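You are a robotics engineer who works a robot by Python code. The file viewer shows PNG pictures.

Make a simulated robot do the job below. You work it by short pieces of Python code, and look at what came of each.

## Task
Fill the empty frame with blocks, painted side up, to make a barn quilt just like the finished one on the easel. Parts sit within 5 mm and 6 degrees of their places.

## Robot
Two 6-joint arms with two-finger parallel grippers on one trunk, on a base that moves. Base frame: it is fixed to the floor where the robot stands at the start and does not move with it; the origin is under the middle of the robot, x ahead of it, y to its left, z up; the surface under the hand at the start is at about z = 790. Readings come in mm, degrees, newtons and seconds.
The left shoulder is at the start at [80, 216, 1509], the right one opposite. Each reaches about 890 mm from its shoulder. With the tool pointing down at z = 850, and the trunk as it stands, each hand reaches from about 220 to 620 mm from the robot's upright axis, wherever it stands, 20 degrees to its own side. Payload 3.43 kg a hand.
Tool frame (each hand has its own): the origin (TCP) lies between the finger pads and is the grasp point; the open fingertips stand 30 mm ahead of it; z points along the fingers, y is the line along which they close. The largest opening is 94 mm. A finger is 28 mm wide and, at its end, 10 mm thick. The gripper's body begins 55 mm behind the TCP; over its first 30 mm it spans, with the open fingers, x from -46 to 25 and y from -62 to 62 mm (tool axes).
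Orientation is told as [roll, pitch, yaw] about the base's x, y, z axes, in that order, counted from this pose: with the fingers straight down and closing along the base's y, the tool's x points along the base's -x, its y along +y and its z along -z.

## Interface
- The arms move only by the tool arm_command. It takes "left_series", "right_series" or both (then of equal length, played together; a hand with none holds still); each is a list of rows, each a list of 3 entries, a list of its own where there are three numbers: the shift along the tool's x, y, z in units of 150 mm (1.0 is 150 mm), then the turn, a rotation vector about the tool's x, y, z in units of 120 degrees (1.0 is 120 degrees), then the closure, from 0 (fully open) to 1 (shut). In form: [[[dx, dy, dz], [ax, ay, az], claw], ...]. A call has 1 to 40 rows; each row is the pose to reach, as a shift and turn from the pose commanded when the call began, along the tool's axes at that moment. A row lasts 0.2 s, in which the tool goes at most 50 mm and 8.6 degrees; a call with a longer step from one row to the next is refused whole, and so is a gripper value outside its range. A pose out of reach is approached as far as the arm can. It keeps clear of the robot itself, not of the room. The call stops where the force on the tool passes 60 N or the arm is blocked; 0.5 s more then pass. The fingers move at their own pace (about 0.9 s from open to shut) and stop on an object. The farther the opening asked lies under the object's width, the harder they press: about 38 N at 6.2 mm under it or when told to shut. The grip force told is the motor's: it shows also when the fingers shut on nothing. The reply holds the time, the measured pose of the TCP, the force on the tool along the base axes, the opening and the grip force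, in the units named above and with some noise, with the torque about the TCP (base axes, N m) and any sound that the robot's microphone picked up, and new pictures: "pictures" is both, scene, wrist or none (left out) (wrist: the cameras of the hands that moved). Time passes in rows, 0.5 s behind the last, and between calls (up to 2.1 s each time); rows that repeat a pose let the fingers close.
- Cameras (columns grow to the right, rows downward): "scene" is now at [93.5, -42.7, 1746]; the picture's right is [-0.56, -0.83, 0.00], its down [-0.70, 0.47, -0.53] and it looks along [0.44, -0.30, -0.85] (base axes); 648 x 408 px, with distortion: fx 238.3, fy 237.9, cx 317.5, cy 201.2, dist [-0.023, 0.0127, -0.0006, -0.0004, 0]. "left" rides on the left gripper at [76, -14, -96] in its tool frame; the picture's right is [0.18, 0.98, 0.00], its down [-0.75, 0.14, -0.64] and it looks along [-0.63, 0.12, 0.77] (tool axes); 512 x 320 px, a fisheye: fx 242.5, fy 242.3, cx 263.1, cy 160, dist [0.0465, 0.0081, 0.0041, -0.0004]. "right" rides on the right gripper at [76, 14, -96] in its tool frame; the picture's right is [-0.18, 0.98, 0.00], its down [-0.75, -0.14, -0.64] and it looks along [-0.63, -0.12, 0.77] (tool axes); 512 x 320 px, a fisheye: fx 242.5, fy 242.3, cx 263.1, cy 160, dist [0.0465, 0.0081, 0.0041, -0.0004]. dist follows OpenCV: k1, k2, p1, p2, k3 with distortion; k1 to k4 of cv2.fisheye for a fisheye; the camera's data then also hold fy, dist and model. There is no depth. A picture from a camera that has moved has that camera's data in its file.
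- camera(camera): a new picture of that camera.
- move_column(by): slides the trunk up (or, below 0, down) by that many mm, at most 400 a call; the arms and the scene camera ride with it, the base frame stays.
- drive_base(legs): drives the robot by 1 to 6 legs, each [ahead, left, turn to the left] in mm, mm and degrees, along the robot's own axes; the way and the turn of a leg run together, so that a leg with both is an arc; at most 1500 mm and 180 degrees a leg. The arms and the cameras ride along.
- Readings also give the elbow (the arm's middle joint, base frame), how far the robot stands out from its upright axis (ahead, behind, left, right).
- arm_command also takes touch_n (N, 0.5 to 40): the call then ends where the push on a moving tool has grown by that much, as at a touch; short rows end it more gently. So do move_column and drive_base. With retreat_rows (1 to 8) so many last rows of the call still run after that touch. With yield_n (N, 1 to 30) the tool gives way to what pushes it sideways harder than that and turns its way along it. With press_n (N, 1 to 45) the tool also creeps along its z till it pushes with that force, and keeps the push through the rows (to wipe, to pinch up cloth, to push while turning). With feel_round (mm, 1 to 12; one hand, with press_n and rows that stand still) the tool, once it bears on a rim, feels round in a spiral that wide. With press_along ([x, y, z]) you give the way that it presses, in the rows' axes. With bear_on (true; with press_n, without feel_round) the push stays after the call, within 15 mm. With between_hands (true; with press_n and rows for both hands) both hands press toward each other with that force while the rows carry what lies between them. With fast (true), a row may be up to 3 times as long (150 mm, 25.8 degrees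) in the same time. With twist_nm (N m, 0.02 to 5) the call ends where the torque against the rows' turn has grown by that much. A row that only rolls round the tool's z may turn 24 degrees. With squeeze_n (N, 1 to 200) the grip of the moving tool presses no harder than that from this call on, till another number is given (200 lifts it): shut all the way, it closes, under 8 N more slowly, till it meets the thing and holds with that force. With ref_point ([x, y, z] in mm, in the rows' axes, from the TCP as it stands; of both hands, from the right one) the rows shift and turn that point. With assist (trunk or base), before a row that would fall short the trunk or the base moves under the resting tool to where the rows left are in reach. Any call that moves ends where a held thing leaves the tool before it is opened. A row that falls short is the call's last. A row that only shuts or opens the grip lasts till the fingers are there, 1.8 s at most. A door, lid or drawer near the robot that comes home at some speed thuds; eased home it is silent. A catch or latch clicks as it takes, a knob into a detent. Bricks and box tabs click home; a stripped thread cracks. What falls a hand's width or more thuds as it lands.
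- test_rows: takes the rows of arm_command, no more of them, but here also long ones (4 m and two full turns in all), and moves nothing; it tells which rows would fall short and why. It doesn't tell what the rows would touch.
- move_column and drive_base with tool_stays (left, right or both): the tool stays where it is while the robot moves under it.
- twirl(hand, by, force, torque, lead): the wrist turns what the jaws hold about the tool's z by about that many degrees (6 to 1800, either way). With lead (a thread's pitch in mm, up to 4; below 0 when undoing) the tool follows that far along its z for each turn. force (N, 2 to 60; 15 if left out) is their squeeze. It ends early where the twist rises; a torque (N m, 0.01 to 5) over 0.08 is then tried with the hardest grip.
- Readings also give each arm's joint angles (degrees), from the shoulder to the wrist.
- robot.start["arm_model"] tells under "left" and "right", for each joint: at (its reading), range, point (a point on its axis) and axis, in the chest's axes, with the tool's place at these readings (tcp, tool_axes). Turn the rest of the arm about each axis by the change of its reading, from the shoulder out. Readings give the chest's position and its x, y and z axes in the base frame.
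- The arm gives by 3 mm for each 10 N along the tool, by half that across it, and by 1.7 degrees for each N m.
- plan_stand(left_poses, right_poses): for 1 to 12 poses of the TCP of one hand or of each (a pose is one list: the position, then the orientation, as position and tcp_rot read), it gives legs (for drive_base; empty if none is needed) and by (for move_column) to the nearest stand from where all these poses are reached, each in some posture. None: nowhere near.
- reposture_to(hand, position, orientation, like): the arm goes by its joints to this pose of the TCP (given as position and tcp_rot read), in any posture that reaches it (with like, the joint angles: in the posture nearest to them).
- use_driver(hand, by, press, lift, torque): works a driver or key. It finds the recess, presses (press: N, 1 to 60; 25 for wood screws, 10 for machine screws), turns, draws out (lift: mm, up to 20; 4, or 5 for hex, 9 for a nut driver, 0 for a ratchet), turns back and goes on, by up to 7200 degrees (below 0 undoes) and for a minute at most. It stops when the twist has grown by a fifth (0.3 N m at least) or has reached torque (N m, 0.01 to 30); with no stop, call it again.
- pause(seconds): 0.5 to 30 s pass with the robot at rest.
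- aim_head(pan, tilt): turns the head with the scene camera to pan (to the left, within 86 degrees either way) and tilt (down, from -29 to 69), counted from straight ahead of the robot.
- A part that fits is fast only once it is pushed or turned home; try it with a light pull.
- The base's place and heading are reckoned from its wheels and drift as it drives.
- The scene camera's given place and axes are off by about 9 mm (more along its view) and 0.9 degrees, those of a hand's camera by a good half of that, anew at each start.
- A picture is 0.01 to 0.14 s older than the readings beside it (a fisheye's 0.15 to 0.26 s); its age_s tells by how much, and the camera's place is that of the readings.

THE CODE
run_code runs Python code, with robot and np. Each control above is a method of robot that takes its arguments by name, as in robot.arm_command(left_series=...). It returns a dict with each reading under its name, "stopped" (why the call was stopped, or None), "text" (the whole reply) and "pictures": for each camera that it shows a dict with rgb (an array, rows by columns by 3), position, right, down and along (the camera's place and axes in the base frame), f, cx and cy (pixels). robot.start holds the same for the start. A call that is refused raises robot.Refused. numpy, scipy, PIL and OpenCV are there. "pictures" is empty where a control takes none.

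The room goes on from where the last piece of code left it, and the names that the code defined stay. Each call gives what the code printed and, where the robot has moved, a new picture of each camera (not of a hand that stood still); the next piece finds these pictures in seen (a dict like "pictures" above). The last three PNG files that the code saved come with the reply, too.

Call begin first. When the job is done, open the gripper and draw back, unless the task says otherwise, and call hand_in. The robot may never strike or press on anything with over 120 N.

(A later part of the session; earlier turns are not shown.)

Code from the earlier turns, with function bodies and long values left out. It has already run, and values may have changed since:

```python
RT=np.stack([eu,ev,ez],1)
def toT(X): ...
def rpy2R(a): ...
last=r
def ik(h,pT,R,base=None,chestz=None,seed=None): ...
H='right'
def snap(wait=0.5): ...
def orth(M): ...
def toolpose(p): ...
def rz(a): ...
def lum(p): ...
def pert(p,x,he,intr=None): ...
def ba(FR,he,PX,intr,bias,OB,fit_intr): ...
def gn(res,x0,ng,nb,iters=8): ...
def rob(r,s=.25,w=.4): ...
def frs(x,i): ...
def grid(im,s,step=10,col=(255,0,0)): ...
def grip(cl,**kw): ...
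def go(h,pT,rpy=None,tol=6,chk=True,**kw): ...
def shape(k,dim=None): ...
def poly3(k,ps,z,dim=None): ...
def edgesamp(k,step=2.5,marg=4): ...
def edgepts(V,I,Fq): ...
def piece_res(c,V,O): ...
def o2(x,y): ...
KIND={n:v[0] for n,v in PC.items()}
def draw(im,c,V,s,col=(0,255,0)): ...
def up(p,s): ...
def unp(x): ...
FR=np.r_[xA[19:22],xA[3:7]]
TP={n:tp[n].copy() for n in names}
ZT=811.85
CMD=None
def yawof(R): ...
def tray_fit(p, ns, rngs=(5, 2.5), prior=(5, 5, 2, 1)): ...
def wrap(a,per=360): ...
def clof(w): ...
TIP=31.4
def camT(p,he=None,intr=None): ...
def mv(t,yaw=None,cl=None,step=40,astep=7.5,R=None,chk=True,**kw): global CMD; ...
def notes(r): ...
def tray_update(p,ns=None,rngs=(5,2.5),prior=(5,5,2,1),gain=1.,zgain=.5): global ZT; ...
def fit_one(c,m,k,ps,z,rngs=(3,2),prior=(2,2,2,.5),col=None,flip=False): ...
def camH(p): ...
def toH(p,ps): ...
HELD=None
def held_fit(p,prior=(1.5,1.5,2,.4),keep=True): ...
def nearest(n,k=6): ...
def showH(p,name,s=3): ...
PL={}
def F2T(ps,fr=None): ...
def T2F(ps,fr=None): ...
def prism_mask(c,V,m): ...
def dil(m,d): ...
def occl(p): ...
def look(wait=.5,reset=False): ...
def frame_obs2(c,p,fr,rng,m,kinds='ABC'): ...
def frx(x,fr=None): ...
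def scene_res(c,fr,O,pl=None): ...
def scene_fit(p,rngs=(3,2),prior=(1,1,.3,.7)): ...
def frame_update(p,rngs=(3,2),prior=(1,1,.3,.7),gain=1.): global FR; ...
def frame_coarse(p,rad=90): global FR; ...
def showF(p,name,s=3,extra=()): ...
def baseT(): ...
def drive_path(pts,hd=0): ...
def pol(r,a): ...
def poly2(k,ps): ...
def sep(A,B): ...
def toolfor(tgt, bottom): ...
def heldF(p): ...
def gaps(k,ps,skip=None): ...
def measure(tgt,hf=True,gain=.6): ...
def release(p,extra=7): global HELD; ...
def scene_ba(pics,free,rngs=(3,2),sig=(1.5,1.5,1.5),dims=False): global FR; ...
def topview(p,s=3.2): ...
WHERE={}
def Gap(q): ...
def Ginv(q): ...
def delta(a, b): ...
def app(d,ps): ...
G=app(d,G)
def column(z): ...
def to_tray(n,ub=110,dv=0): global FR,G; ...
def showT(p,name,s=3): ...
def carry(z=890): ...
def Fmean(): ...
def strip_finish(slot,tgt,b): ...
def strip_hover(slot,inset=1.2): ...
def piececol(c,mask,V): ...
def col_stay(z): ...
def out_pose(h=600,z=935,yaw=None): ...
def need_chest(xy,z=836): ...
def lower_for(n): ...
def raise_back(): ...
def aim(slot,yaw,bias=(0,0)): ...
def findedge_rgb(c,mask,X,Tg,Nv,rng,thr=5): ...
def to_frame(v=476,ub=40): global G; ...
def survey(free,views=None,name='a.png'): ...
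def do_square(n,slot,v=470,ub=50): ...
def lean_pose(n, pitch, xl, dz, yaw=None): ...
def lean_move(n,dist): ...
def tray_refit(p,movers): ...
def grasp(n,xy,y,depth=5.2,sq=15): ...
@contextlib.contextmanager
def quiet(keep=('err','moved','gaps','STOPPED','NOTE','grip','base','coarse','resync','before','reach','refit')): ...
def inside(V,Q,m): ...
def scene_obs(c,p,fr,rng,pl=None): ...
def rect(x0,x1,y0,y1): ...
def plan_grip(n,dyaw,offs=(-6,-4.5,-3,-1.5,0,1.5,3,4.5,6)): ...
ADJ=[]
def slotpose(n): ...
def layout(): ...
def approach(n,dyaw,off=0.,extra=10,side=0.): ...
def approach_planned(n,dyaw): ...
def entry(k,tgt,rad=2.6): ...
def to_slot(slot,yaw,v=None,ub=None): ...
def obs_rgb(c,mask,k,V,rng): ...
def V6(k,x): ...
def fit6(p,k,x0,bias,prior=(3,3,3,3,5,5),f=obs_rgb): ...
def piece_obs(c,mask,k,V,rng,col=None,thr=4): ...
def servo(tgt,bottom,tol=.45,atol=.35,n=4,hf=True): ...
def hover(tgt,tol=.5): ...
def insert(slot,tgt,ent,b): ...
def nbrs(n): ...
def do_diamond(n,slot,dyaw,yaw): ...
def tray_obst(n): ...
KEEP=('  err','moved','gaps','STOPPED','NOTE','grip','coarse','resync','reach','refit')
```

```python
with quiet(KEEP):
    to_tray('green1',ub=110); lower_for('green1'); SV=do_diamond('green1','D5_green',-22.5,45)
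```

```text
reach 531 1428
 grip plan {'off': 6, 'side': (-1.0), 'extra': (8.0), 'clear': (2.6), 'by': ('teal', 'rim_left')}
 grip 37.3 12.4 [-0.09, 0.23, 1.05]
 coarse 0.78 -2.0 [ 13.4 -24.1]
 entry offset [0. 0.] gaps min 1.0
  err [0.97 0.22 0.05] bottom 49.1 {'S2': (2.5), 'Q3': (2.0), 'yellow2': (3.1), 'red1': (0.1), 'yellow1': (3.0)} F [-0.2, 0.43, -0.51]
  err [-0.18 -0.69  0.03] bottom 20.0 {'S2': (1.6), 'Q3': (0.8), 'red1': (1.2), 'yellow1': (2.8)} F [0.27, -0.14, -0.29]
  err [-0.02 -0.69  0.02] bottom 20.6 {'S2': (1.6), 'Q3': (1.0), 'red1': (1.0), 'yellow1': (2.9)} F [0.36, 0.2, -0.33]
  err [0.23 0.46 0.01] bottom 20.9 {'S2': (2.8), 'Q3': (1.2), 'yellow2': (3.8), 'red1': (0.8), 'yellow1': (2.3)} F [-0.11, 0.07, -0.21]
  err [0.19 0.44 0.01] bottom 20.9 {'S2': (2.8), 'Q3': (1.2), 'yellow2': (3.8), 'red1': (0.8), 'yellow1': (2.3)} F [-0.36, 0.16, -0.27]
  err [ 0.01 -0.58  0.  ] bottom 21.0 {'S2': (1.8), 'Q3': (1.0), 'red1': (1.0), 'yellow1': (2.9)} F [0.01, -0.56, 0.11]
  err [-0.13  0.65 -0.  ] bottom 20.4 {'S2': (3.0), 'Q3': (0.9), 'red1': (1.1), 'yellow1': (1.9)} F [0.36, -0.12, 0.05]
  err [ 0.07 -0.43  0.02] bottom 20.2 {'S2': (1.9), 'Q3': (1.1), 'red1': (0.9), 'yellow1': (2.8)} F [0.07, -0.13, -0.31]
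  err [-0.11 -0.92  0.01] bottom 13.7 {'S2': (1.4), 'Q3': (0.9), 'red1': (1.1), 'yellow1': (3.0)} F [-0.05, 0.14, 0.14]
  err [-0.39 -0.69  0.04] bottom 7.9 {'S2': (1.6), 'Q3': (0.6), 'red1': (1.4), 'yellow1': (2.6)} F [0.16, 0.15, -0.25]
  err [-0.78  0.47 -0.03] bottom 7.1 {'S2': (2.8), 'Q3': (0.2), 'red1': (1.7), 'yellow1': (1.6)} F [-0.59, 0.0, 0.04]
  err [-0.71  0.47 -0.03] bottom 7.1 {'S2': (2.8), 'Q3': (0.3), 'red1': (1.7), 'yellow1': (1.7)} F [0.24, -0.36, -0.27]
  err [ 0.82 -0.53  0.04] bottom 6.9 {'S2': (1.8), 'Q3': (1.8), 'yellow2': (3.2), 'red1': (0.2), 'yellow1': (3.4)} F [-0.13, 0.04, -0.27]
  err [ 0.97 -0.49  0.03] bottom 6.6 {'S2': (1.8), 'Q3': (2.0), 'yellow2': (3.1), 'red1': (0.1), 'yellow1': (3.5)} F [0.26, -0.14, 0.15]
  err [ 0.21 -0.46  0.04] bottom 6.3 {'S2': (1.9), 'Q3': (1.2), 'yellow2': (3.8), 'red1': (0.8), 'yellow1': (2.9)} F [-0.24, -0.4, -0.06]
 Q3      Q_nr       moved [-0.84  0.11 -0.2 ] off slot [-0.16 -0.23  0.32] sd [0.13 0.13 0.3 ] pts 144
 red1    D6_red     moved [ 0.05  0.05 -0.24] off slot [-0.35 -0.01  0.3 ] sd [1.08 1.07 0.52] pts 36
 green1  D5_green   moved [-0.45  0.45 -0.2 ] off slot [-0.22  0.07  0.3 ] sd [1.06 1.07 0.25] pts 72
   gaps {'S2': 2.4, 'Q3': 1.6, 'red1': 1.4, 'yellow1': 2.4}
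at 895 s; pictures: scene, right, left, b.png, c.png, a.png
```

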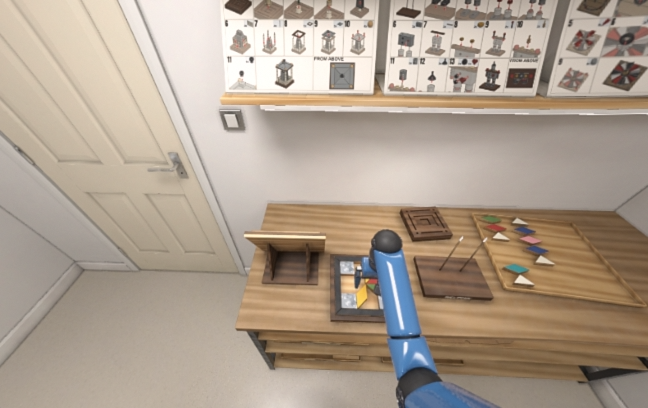

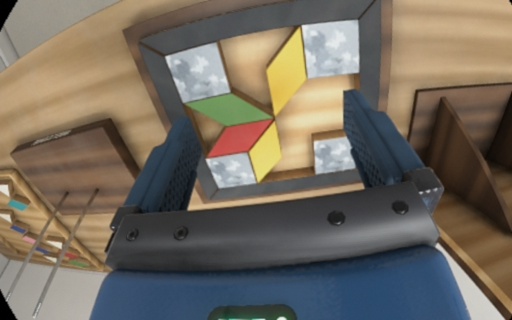

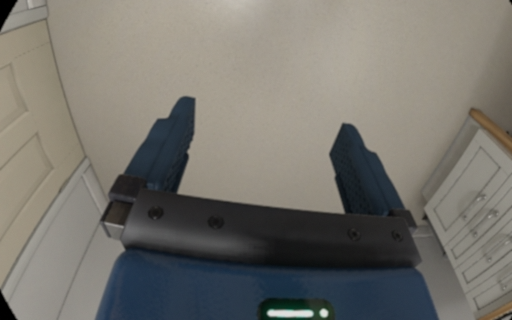

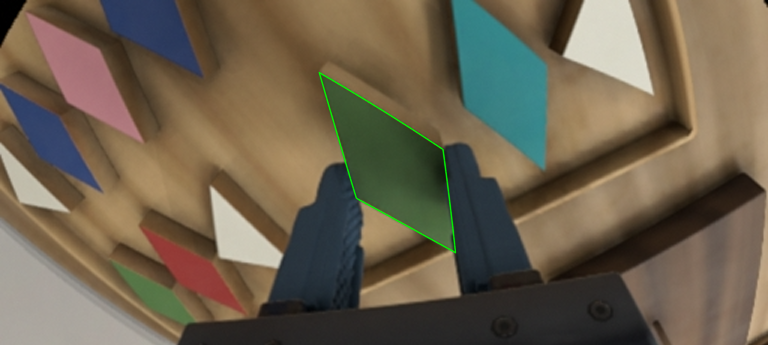

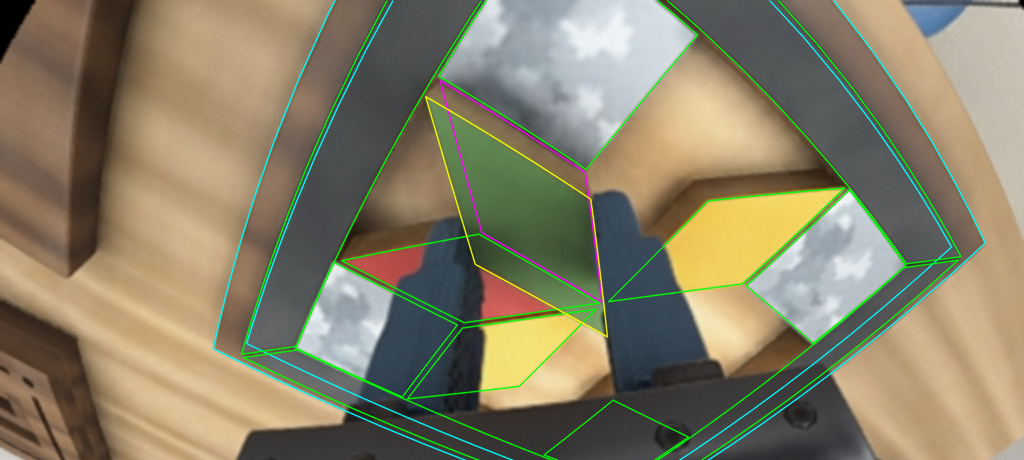

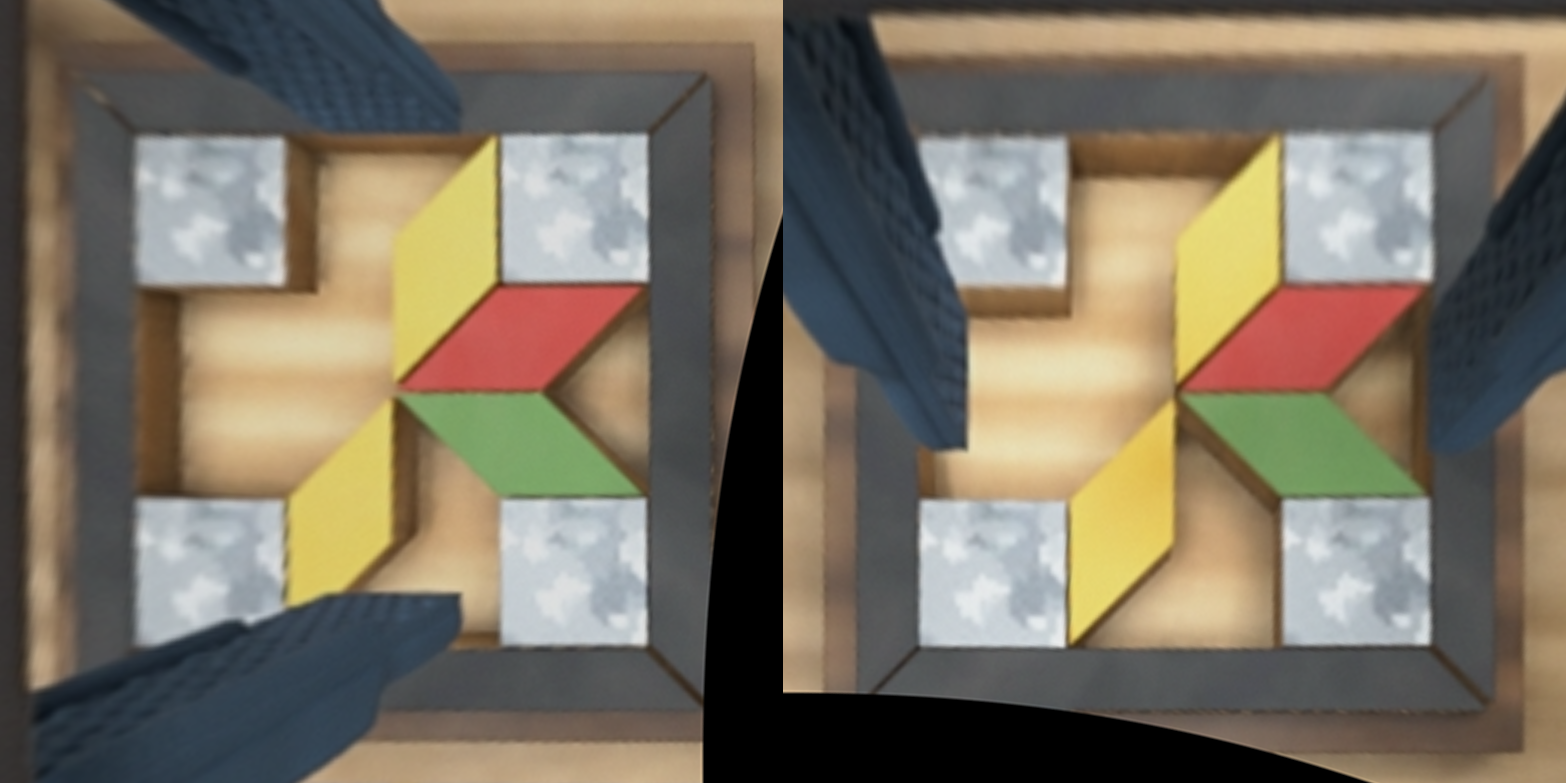

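```python
import inspect
def to_frame(v=476,ub=40):
    global G
    mv([*CMD[0][:2],max(890,CMD[0][2])]); carry(); b=Ginv(baseT())
    drive_path([Gap((ub,b[1])),Gap((ub,v))],G[2]); look(.8,reset=True)
    a=FR[:3].copy(); mv([FR[0]-45,FR[1]-20,950],FR[2],step=30); p=look(); frame_coarse(p); x,sd,med,cnt=frame_update(p,(5,3,2),(8,8,2,1.5))
    if med>.35 or cnt<120: showF(p,'a.png'); raise RuntimeError('frame fit doubtful')
    if np.linalg.norm(FR[:2]-a[:2])>40 or abs(FR[2]-a[2])>3.5: showF(p,'a.png'); raise RuntimeError('frame has moved')
    d=delta(a,FR[:3]); G=app(d,G)
    for n in TP: TP[n]=app(d,TP[n])
    if HELD:
        ps,z,med,cnt=held_fit(p,prior=(1.5,1.5,2,.05))
        if cnt<15 or med>.7: showF(p,'a.png'); raise RuntimeError('held piece doubtful')
    return p
def pinch_drag(n,path,pitch=0):
    # path: offsets (along the tray's columns, across to the left)
    def tg(dz):
        y=wrap(TP[n][2]+90); hy=TP[n][:2]-rz(y)[:2,0]*18.9; R=rpy2R([0,-pitch,y])
        e=np.r_[hy-rz(y)[:2,0]*(14 if pitch==0 else 6),ZT+dz]; return e-R@np.array([14,0,TIP]),R,y
    t,R,y=tg(35); mv(t,R=R,cl=clof(85),step=30); p=look(); tray_update(p,None,(4,2.5),(2,2,1,1),zgain=1)
    t,R,y=tg(-(5.3 if pitch==0 else 10)); mv(t+[0,0,12],R=R,step=15); r=mv(t,R=R,step=4,touch_n=4)
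    if r['stopped']: raise RuntimeError('touched')
    grip(1.,squeeze_n=8); p=look(1.); print(' grip',last[H+'_opening'],last[H+'_gripper_force'],last[H+'_mean force'])
    if last[H+'_opening']<70: showT(p,'a.png'); raise RuntimeError('pinch slipped')
    for d in path:
        D=rz(y)[:2,:2]@np.array(d,float); r=mv(t+np.r_[D,1.],R=R,step=5,touch_n=4) if np.linalg.norm(d)<190 else None
        if r['stopped']: raise RuntimeError('drag stopped')
    grip(clof(85)); robot.pause(seconds=.5); TP[n][:2]+=D
    mv(CMD[0]+[0,0,45],R=R,step=15); p=look(); tray_refit(p,[n]); return p
with quiet(KEEP):
    to_tray('T3',ub=118,dv=60); p=pinch_drag('T3',[(-55,0)]); showT(p,'a.png',2)
```

```text
resync [ 3.  -4.3 -2.7]
resync [-2.7  2.5  2.7]
 grip 74.6 8.5 [-0.41, 0.14, 1.05]
 refit T3 [ 9.8  -3.12 -0.12] 0.08 63
at 916 s; pictures: scene, right, left, a.png
```

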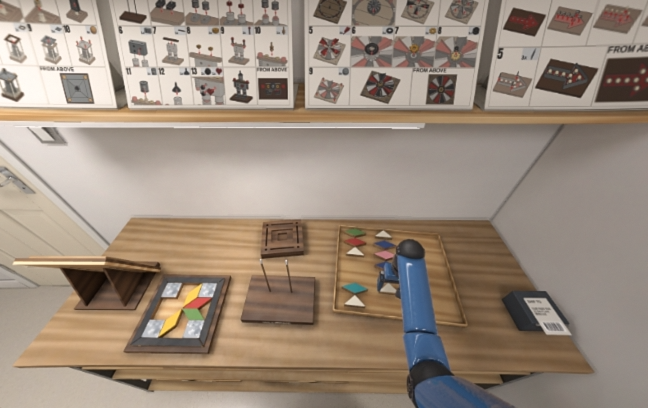

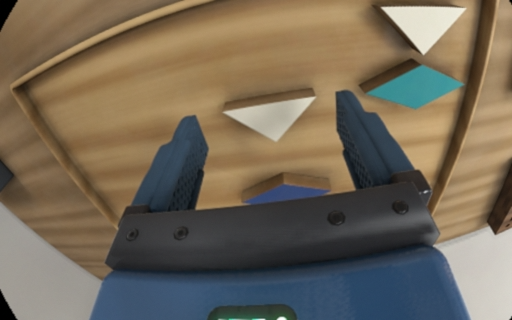

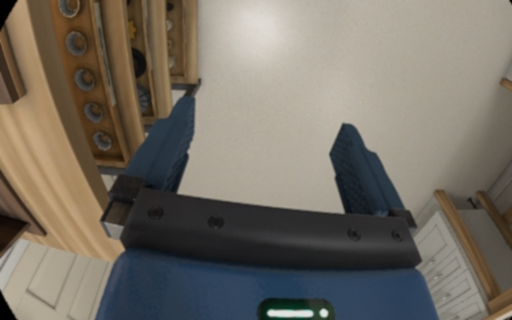

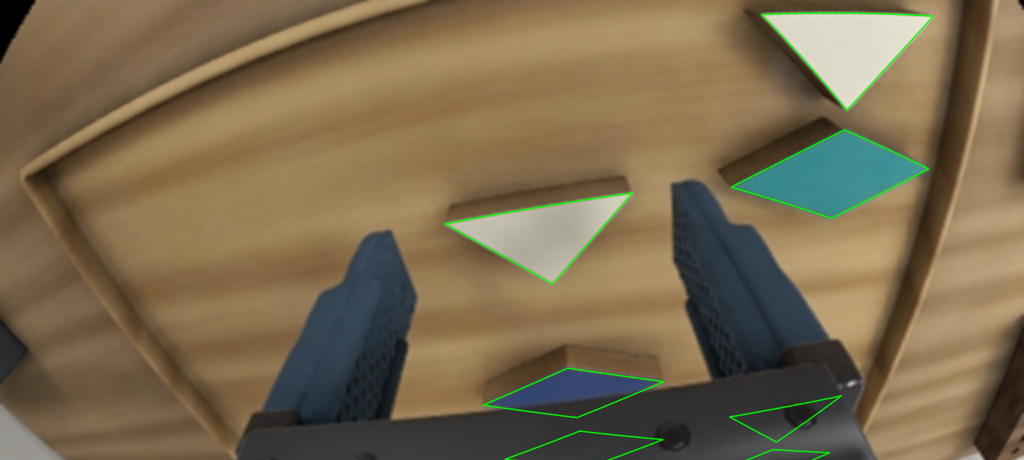

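```python
def _look(wait=.5,reset=False):
    global CMD
    p=snap(wait); t,R=toolpose(p); t=toT(t); R=RT.T@R; p['tread']=t
    if not reset and np.linalg.norm(t-CMD[0])>4:
        d0=t-CMD[0]; p=snap(1.); t,R=toolpose(p); t=toT(t); R=RT.T@R; print('resync? ',d0.round(1),(t-CMD[0]).round(1),(toT(p['tcp'])-CMD[0]).round(1))
    if reset or np.linalg.norm(t-CMD[0])>7:
        CMD=((t+toT(p['tcp']))/2,orth(R+RT.T@p['Rt']))
    else: CMD=(CMD[0],orth(.7*CMD[1]+.3*R))
    p['t']=CMD[0]+.3*(t-CMD[0]); p['R']=orth(.5*R+.5*CMD[1])
    return p
with quiet(KEEP):
    p=pinch_drag('T1',[(2,-45)]); showT(p,'b.png',2)
    out_pose(600,935); col_stay(1280); p=look(); tray_update(p,None,(6,2.5),(5,5,1,3),zgain=1)
    p=pinch_drag('T2',[(-80,0)]); showT(p,'a.png',2)
```

```text
grip 75.0 5.4 [-0.02, -0.09, 0.59]
 refit T1 [ 0.38 -0.34 -0.02] 0.06 63
 grip 75.0 7.4 [-0.23, 0.02, 0.67]
 refit T2 [ 0.1  -0.51 -0.55] 0.13 63
at 948 s; pictures: scene, right, left, b.png, a.png
```

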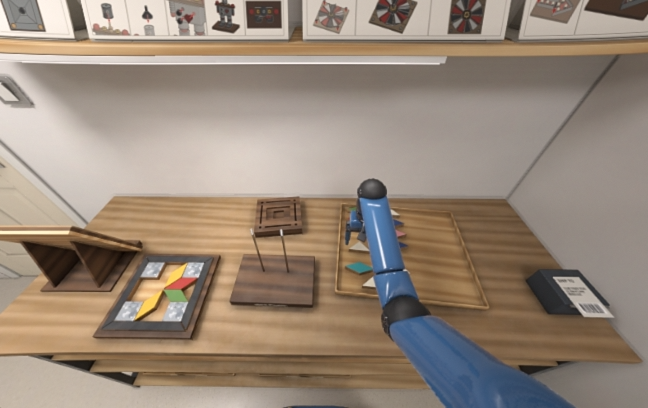

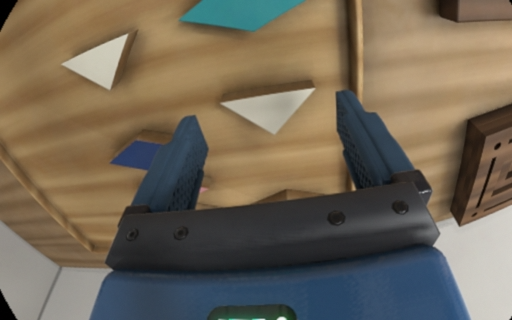

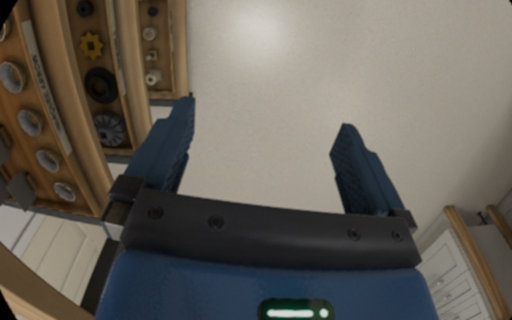

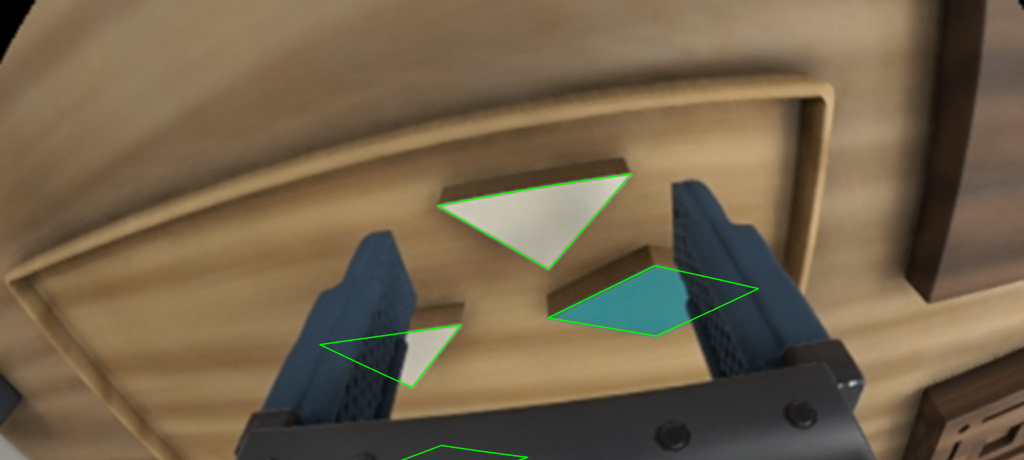

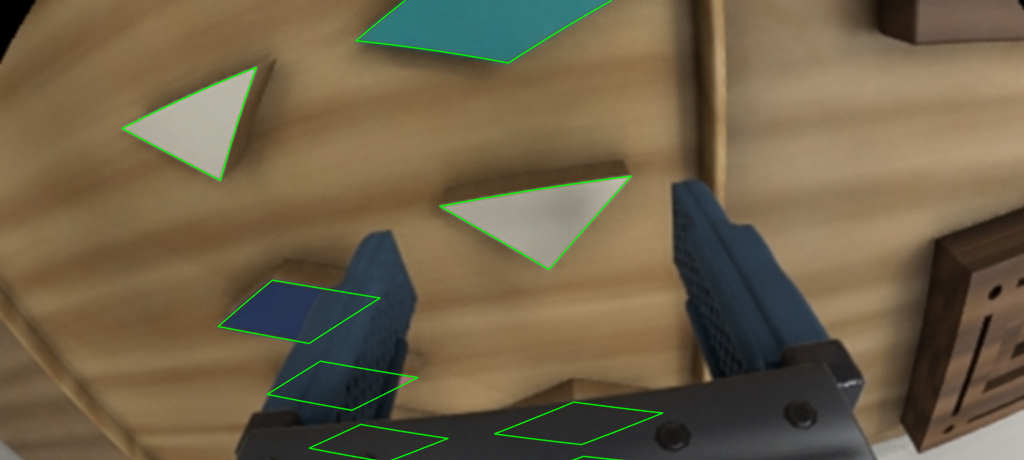

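```python
def hook(n,dist,pitch=30):
    def tg(dz,x):
        y=G[2]+wrap(TP[n][2]-90-G[2],180); R=rpy2R([0,-pitch,y]); e=np.r_[TP[n][:2]+rz(y)[:2,0]*x,ZT+dz]; return e-R@np.array([14,0,TIP]),R,y
    x0=11.3+7*np.tan(np.radians(pitch))+4
    t,R,y=tg(30,x0); print(' reach',ik(H,t,RT@R),ik(H,tg(-7,x0)[0],RT@R)); assert ik(H,tg(-7,x0)[0],RT@R)[1]<.5
    mv(t,R=R,cl=clof(44),step=25); p=look(); tray_update(p,None,(4,2.5),(2,2,1,1),zgain=1); showT(p,'b.png',2)
    t,R,y=tg(-7,x0); mv(t+[0,0,12],R=R,step=15); r=mv(t,R=R,step=3,touch_n=3)
    if r['stopped']: raise RuntimeError('touched')
    D=rz(y)[:,0]*-(dist+4); r=mv(t+D,R=R,step=4,touch_n=4)
    if r['stopped']: raise RuntimeError('drag stopped')
    TP[n][:2]+=rz(y)[:2,0]*-dist
    mv(CMD[0]+rz(y)[:,0]*4,R=R); mv(CMD[0]+[0,0,45],R=R,step=15); p=look(); tray_refit(p,[n]); return p
with quiet(KEEP):
    p=hook('red2',62); showT(p,'a.png',2)
```

```text
reach (array([ -5.8,  44.8,   0. ,  52.4,  -6.5, -67.9,  12.9]), 0.0, array([[ 403., -468., 1050.],
 refit red2 [-2.02  1.12 -0.85] 0.2 72
at 960 s; pictures: scene, right, b.png, a.png
```

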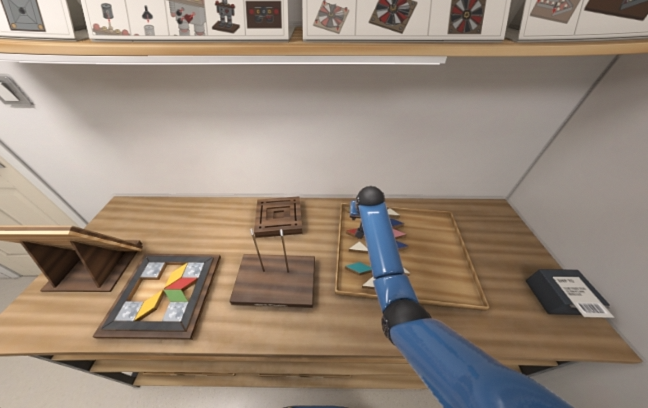

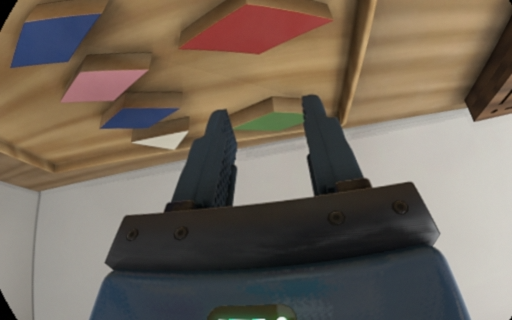

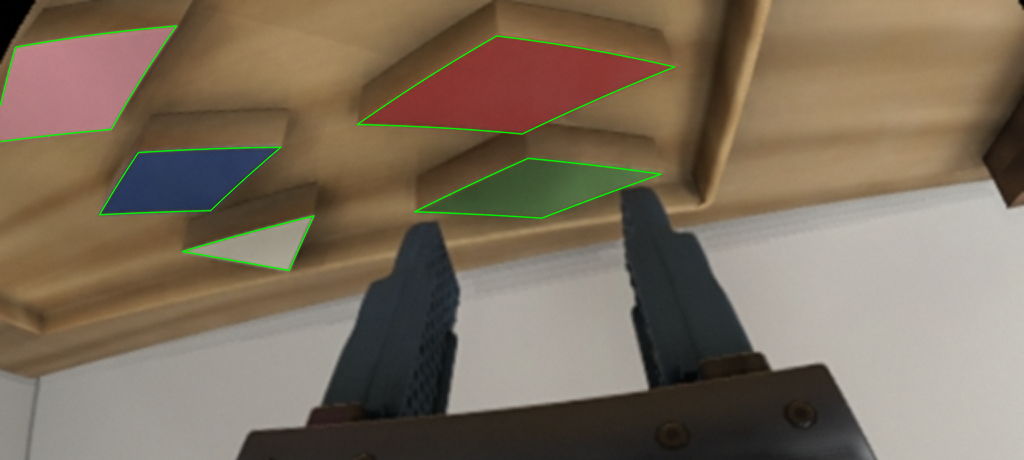

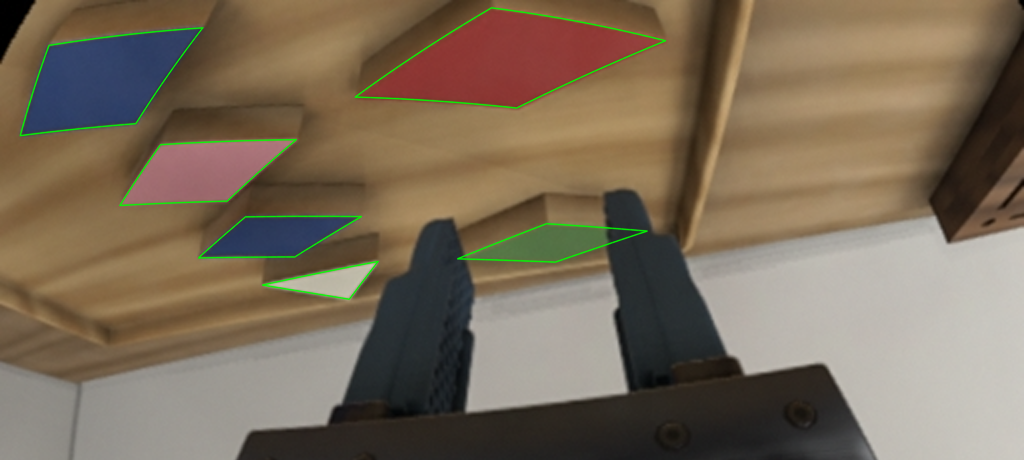

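```python
with quiet(KEEP):
    mv([*TP['red2'][:2]-[15,0],905],G[2],step=25); p=look(); tray_refit(p,['red2'])
    SV=do_diamond('red2','D2_red',-22.5,90)
```

```text
refit red2 [-0.04 -0.21  0.22] 0.15 58
 grip plan {'off': 0, 'side': (0.0), 'extra': (10.0), 'clear': (5.0), 'by': ('T2', 'pink')}
 grip 37.2 13.7 [0.13, -0.29, 0.61]
 coarse 1.03 -1.0 [  5.6 -22.1]
 entry offset [1.6 0. ] gaps min 2.44
  err [-1.14 -1.53  0.08] bottom 50.3 {'Q4': (1.9), 'yellow2': (3.6), 'red1': (0.8), 'yellow1': (0.8), 'green1': (1.4)} F [-0.23, -0.07, -0.25]
  err [0.05 0.2  0.02] bottom 20.9 {'S1': (2.4), 'Q4': (3.1), 'yellow2': (2.6), 'red1': (2.6), 'yellow1': (2.9), 'green1': (3.4)} F [0.31, 0.17, -0.39]
  err [-0.94 -0.46 -0.01] bottom 13.4 {'S1': (3.0), 'Q4': (2.1), 'yellow2': (3.4), 'red1': (1.4), 'yellow1': (1.7), 'green1': (2.2)} F [-0.09, -0.36, 0.2]
  err [ 1.19 -0.24 -0.  ] bottom 7.4 {'S1': (2.8), 'Q4': (2.6), 'yellow2': (2.9), 'red1': (2.0), 'yellow1': (2.2), 'green1': (2.7)} F [-0.22, 0.07, 0.0]
  err [ 0.3  -0.04  0.  ] bottom 6.7 {'S1': (2.6), 'Q4': (1.8), 'yellow2': (3.8), 'red1': (1.5), 'yellow1': (1.8), 'green1': (2.2)} F [0.39, 0.05, 0.02]
resync?  [-3.1  2.   2. ] [-3.2  2.1  2. ] [-2.4  2.   1.7]
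 Q4      Q_nl       moved [-0.08 -0.03  0.18] off slot [-0.58  0.43 -0.18] sd [0.16 0.15 0.36] pts 120
 yellow1 D3_yellow  moved [ 0.05 -0.11 -0.01] off slot [-0.79 -0.38 -0.18] sd [0.23 0.18 0.25] pts 97
 red2    D2_red     moved [-0.1  -0.27 -0.02] off slot [-0.22 -0.83 -0.04] sd [0.22 0.45 0.44] pts 67
   gaps {'S1': 2.9, 'Q4': 1.8, 'yellow2': 3.9, 'red1': 1.2, 'yellow1': 1.6, 'green1': 2.0}
at 1007 s; pictures: scene, right, left, b.png, c.png, a.png
```

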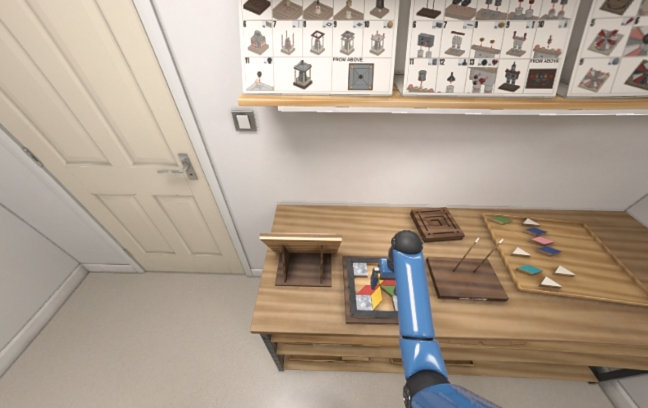

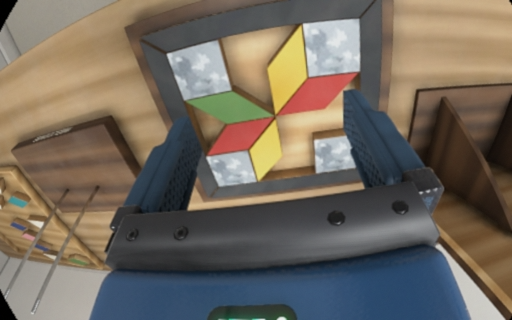

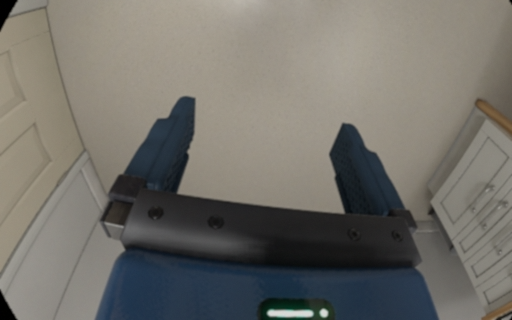

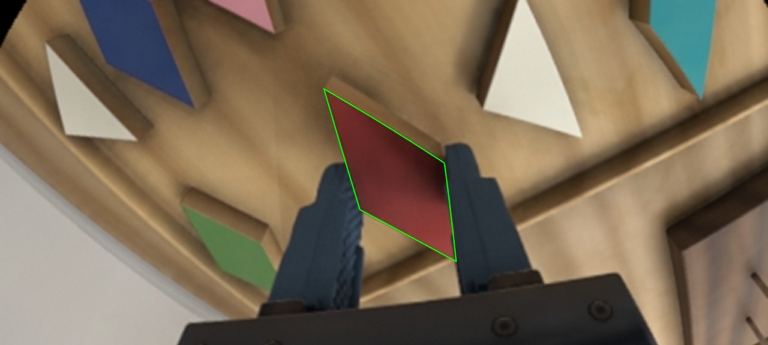

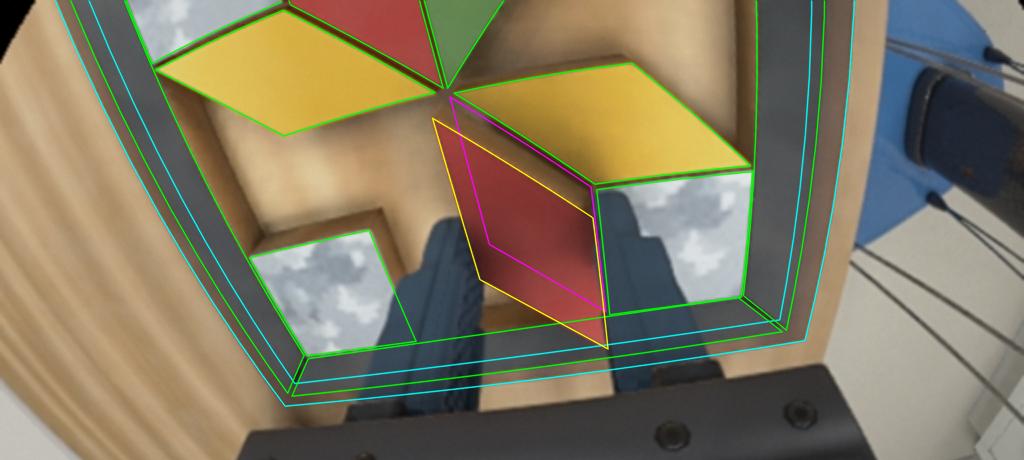

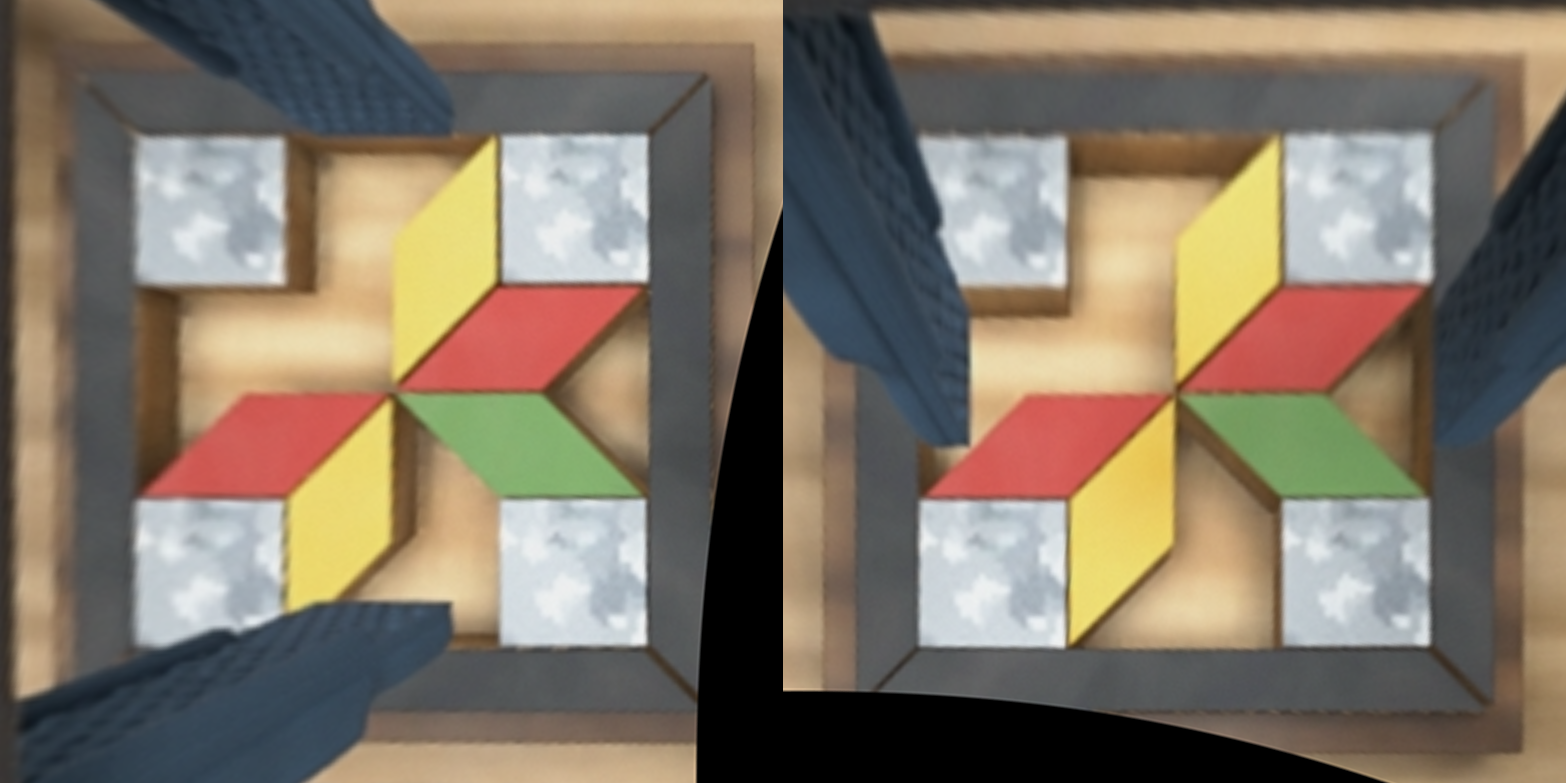

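```python
with quiet(KEEP):
    to_tray('blue1',ub=115); lower_for('blue1'); SV=do_diamond('blue1','D4_blue',-22.5,0)
```

```text
reach 567 1389.6765565745995
 grip plan {'off': -6, 'side': (1.25), 'extra': (7.5), 'clear': (2.5), 'by': ('T3', 'pink')}
 grip 37.5 13.2 [-0.28, -0.1, 0.77]
 coarse 1.05 -1.0 [  6.3 -25.7]
 entry offset [-0.2  0. ] gaps min 1.12
  err [0.47 0.93 0.27] bottom 49.5 {'S3': (2.7), 'Q3': (2.1), 'red1': (2.9), 'yellow1': (-0.0), 'green1': (1.6), 'red2': (1.1)} F [-0.03, -0.13, -0.2]
  err [-0.64  0.9  -0.24] bottom 20.8 {'S3': (1.4), 'Q3': (2.2), 'red1': (3.3), 'yellow1': (0.4), 'green1': (2.1), 'red2': (2.0)} F [0.3, -0.15, -0.3]
  err [-0.45 -0.1  -0.28] bottom 20.4 {'S3': (1.6), 'Q3': (1.2), 'yellow2': (3.9), 'red1': (2.7), 'yellow1': (1.4), 'green1': (1.2), 'red2': (2.6)} F [0.34, 0.04, -0.45]
  err [ 0.87 -1.45  0.23] bottom 21.5 {'S3': (3.1), 'Q3': (-0.3), 'yellow2': (3.7), 'red1': (1.5), 'yellow1': (2.4), 'green1': (-0.4), 'red2': (3.1)} F [-0.38, -0.06, -0.3]
  err [-0.25 -0.36  0.23] bottom 21.0 {'S3': (1.9), 'Q3': (0.8), 'yellow2': (3.9), 'red1': (2.7), 'yellow1': (1.3), 'green1': (1.2), 'red2': (2.5)} F [0.04, -0.23, 0.0]
  err [-0.15 -0.39  0.23] bottom 21.1 {'S3': (2.0), 'Q3': (0.8), 'yellow2': (3.8), 'red1': (2.6), 'yellow1': (1.3), 'green1': (1.1), 'red2': (2.4)} F [-0.05, 0.03, -0.09]
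  err [ 0.15 -0.14  0.22] bottom 14.2 {'S3': (2.3), 'Q3': (1.1), 'yellow2': (3.8), 'red1': (2.4), 'yellow1': (1.1), 'green1': (1.0), 'red2': (2.1)} F [0.12, -0.35, -0.08]
  err [-0.33 -0.56 -0.16] bottom 6.5 {'S3': (1.9), 'Q3': (0.7), 'yellow2': (3.9), 'red1': (2.4), 'yellow1': (1.8), 'green1': (0.8), 'red2': (2.7)} F [0.02, -0.22, -0.45]
  err [-0.32  0.06 -0.15] bottom 6.4 {'S3': (1.9), 'Q3': (1.3), 'yellow2': (3.8), 'red1': (2.4), 'yellow1': (1.2), 'green1': (1.2), 'red2': (2.2)} F [-0.03, -0.05, -0.12]
 Q3      Q_nr       moved [ 0.01 -0.06  0.01] off slot [-0.15 -0.29  0.32] sd [0.13 0.13 0.3 ] pts 144
 yellow1 D3_yellow  moved [-0.06  0.15  0.18] off slot [-0.86 -0.22  0.  ] sd [0.22 0.17 0.24] pts 96
 green1  D5_green   moved [ 0.07 -0.07 -0.09] off slot [-0.15  0.    0.22] sd [1.07 1.08 0.55] pts 36
 blue1   D4_blue    moved [-0.24  0.23  0.29] off slot [-0.68 -0.04  0.37] sd [1.07 1.08 0.57] pts 28
   gaps {'S3': 1.8, 'Q3': 1.6, 'red1': 2.9, 'yellow1': 1.0, 'green1': 1.8, 'red2': 2.1}
at 1063 s; pictures: scene, right, left, b.png, c.png, a.png
```

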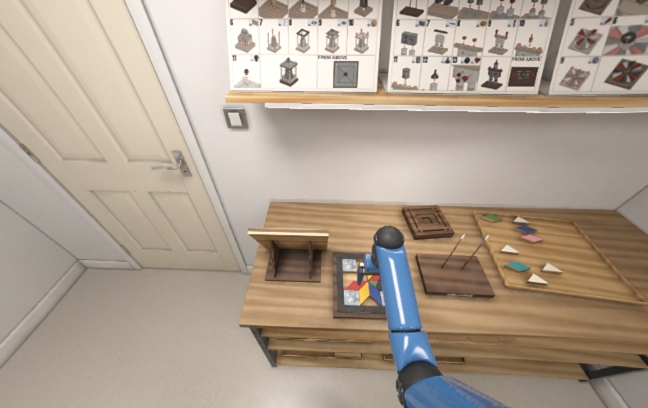

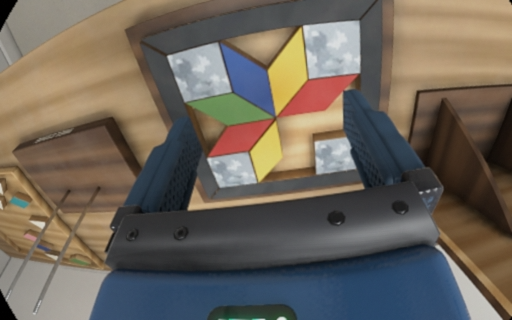

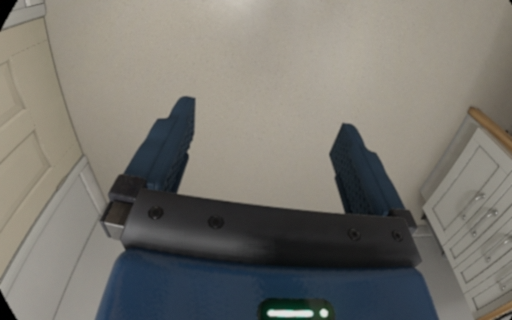

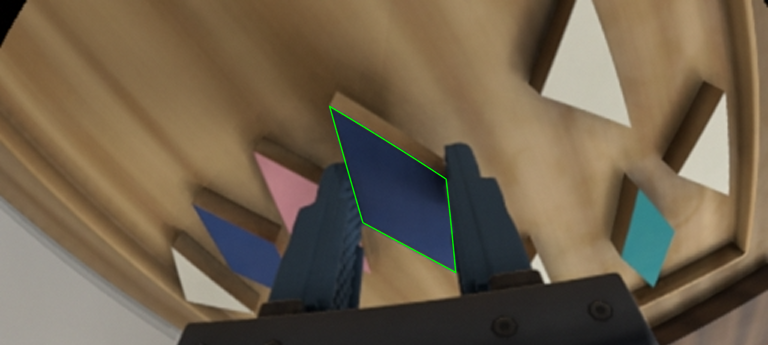

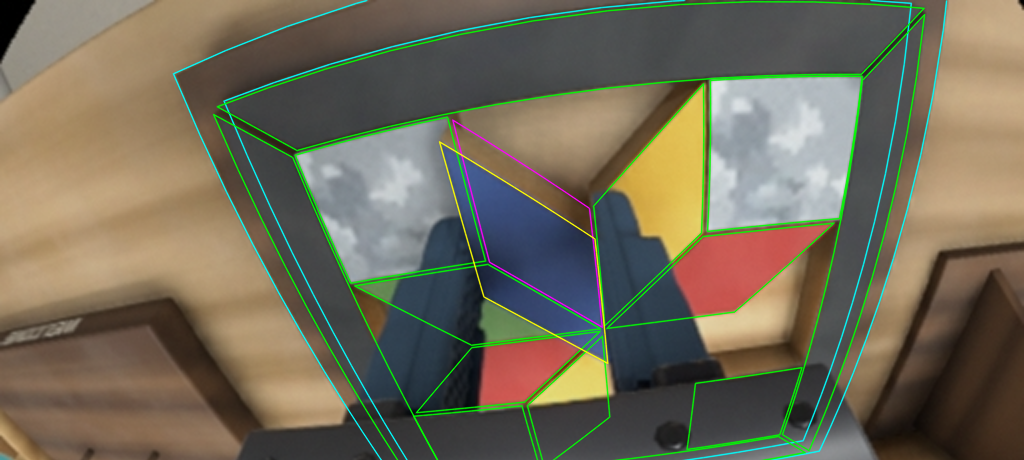

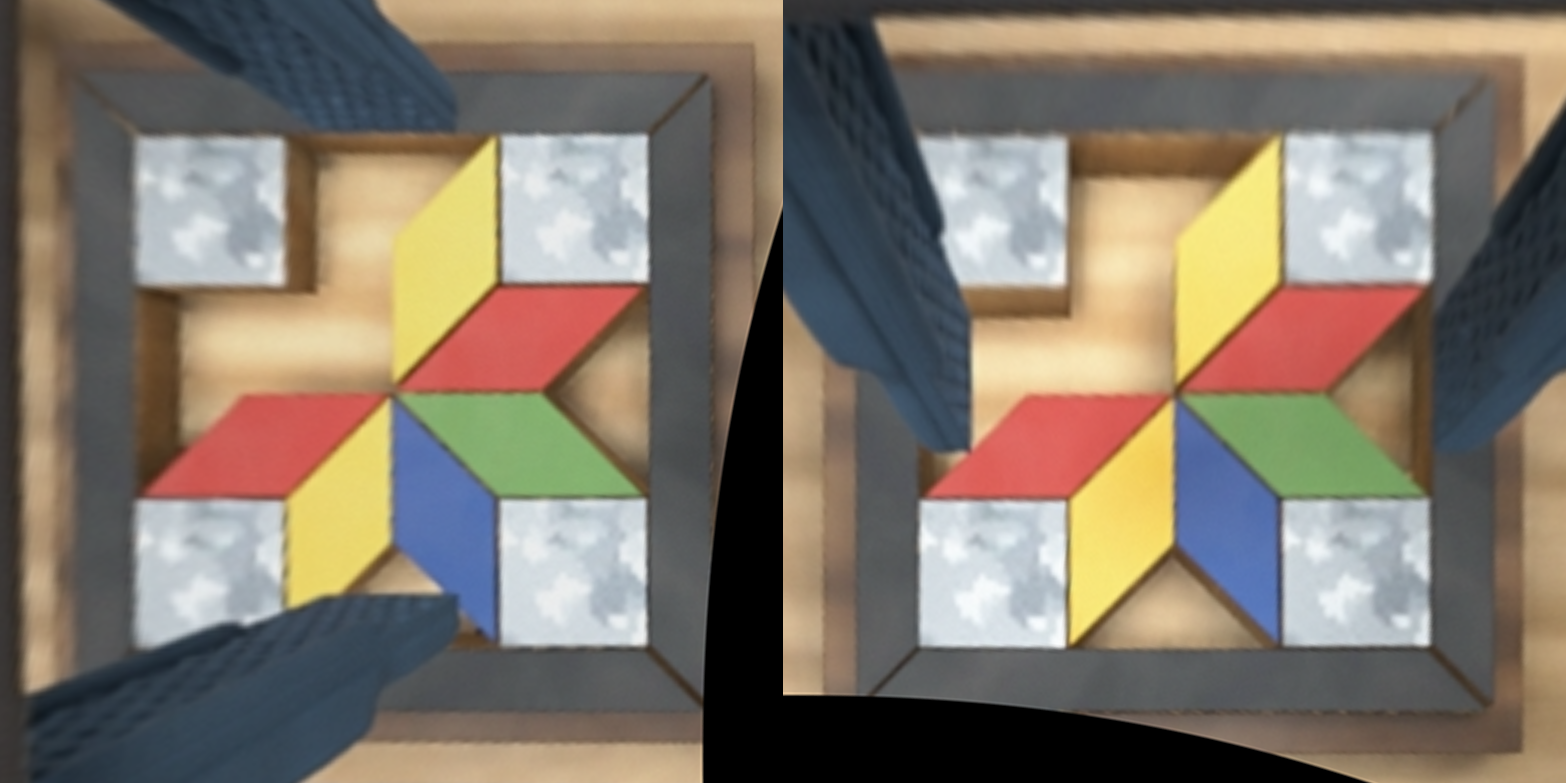

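```python
def raise_back():
    cz=last['chest position'][2]
    if cz<1420:
        if cz<1250:
            mv([*CMD[0][:2],890]); out_pose(640,905,yawof(CMD[1])); col_stay(1260)
        out_pose(590,935 if last['chest position'][2]>1255 else 925); col_stay(1428)
with quiet(KEEP):
    to_tray('blue2',ub=119,dv=30); out_pose(600,935); col_stay(1260); out_pose(630,905); col_stay(1200)
    p=look(); tray_update(p,None,(6,2.5),(5,5,1,3),zgain=1)
    p=hook('green2',112,35); showT(p,'c.png',2)
    p=pinch_drag('T4',[(0,-115),(-140,-115)],pitch=25); showT(p,'a.png',2)
```

```text
reach (array([-10. ,  54.2,   0. ,  46.8, -10.2, -67.4,  17.7]), 0.0, array([[ 413., -524., 1020.],
 refit green2 [-1.3  -0.83  1.81] 0.08 72
 grip 75.1 6.9 [-0.02, -0.04, -0.28]
 refit T4 [-0.7   0.76  0.37] 0.09 63
at 1115 s; pictures: scene, right, left, b.png, c.png, a.png
```

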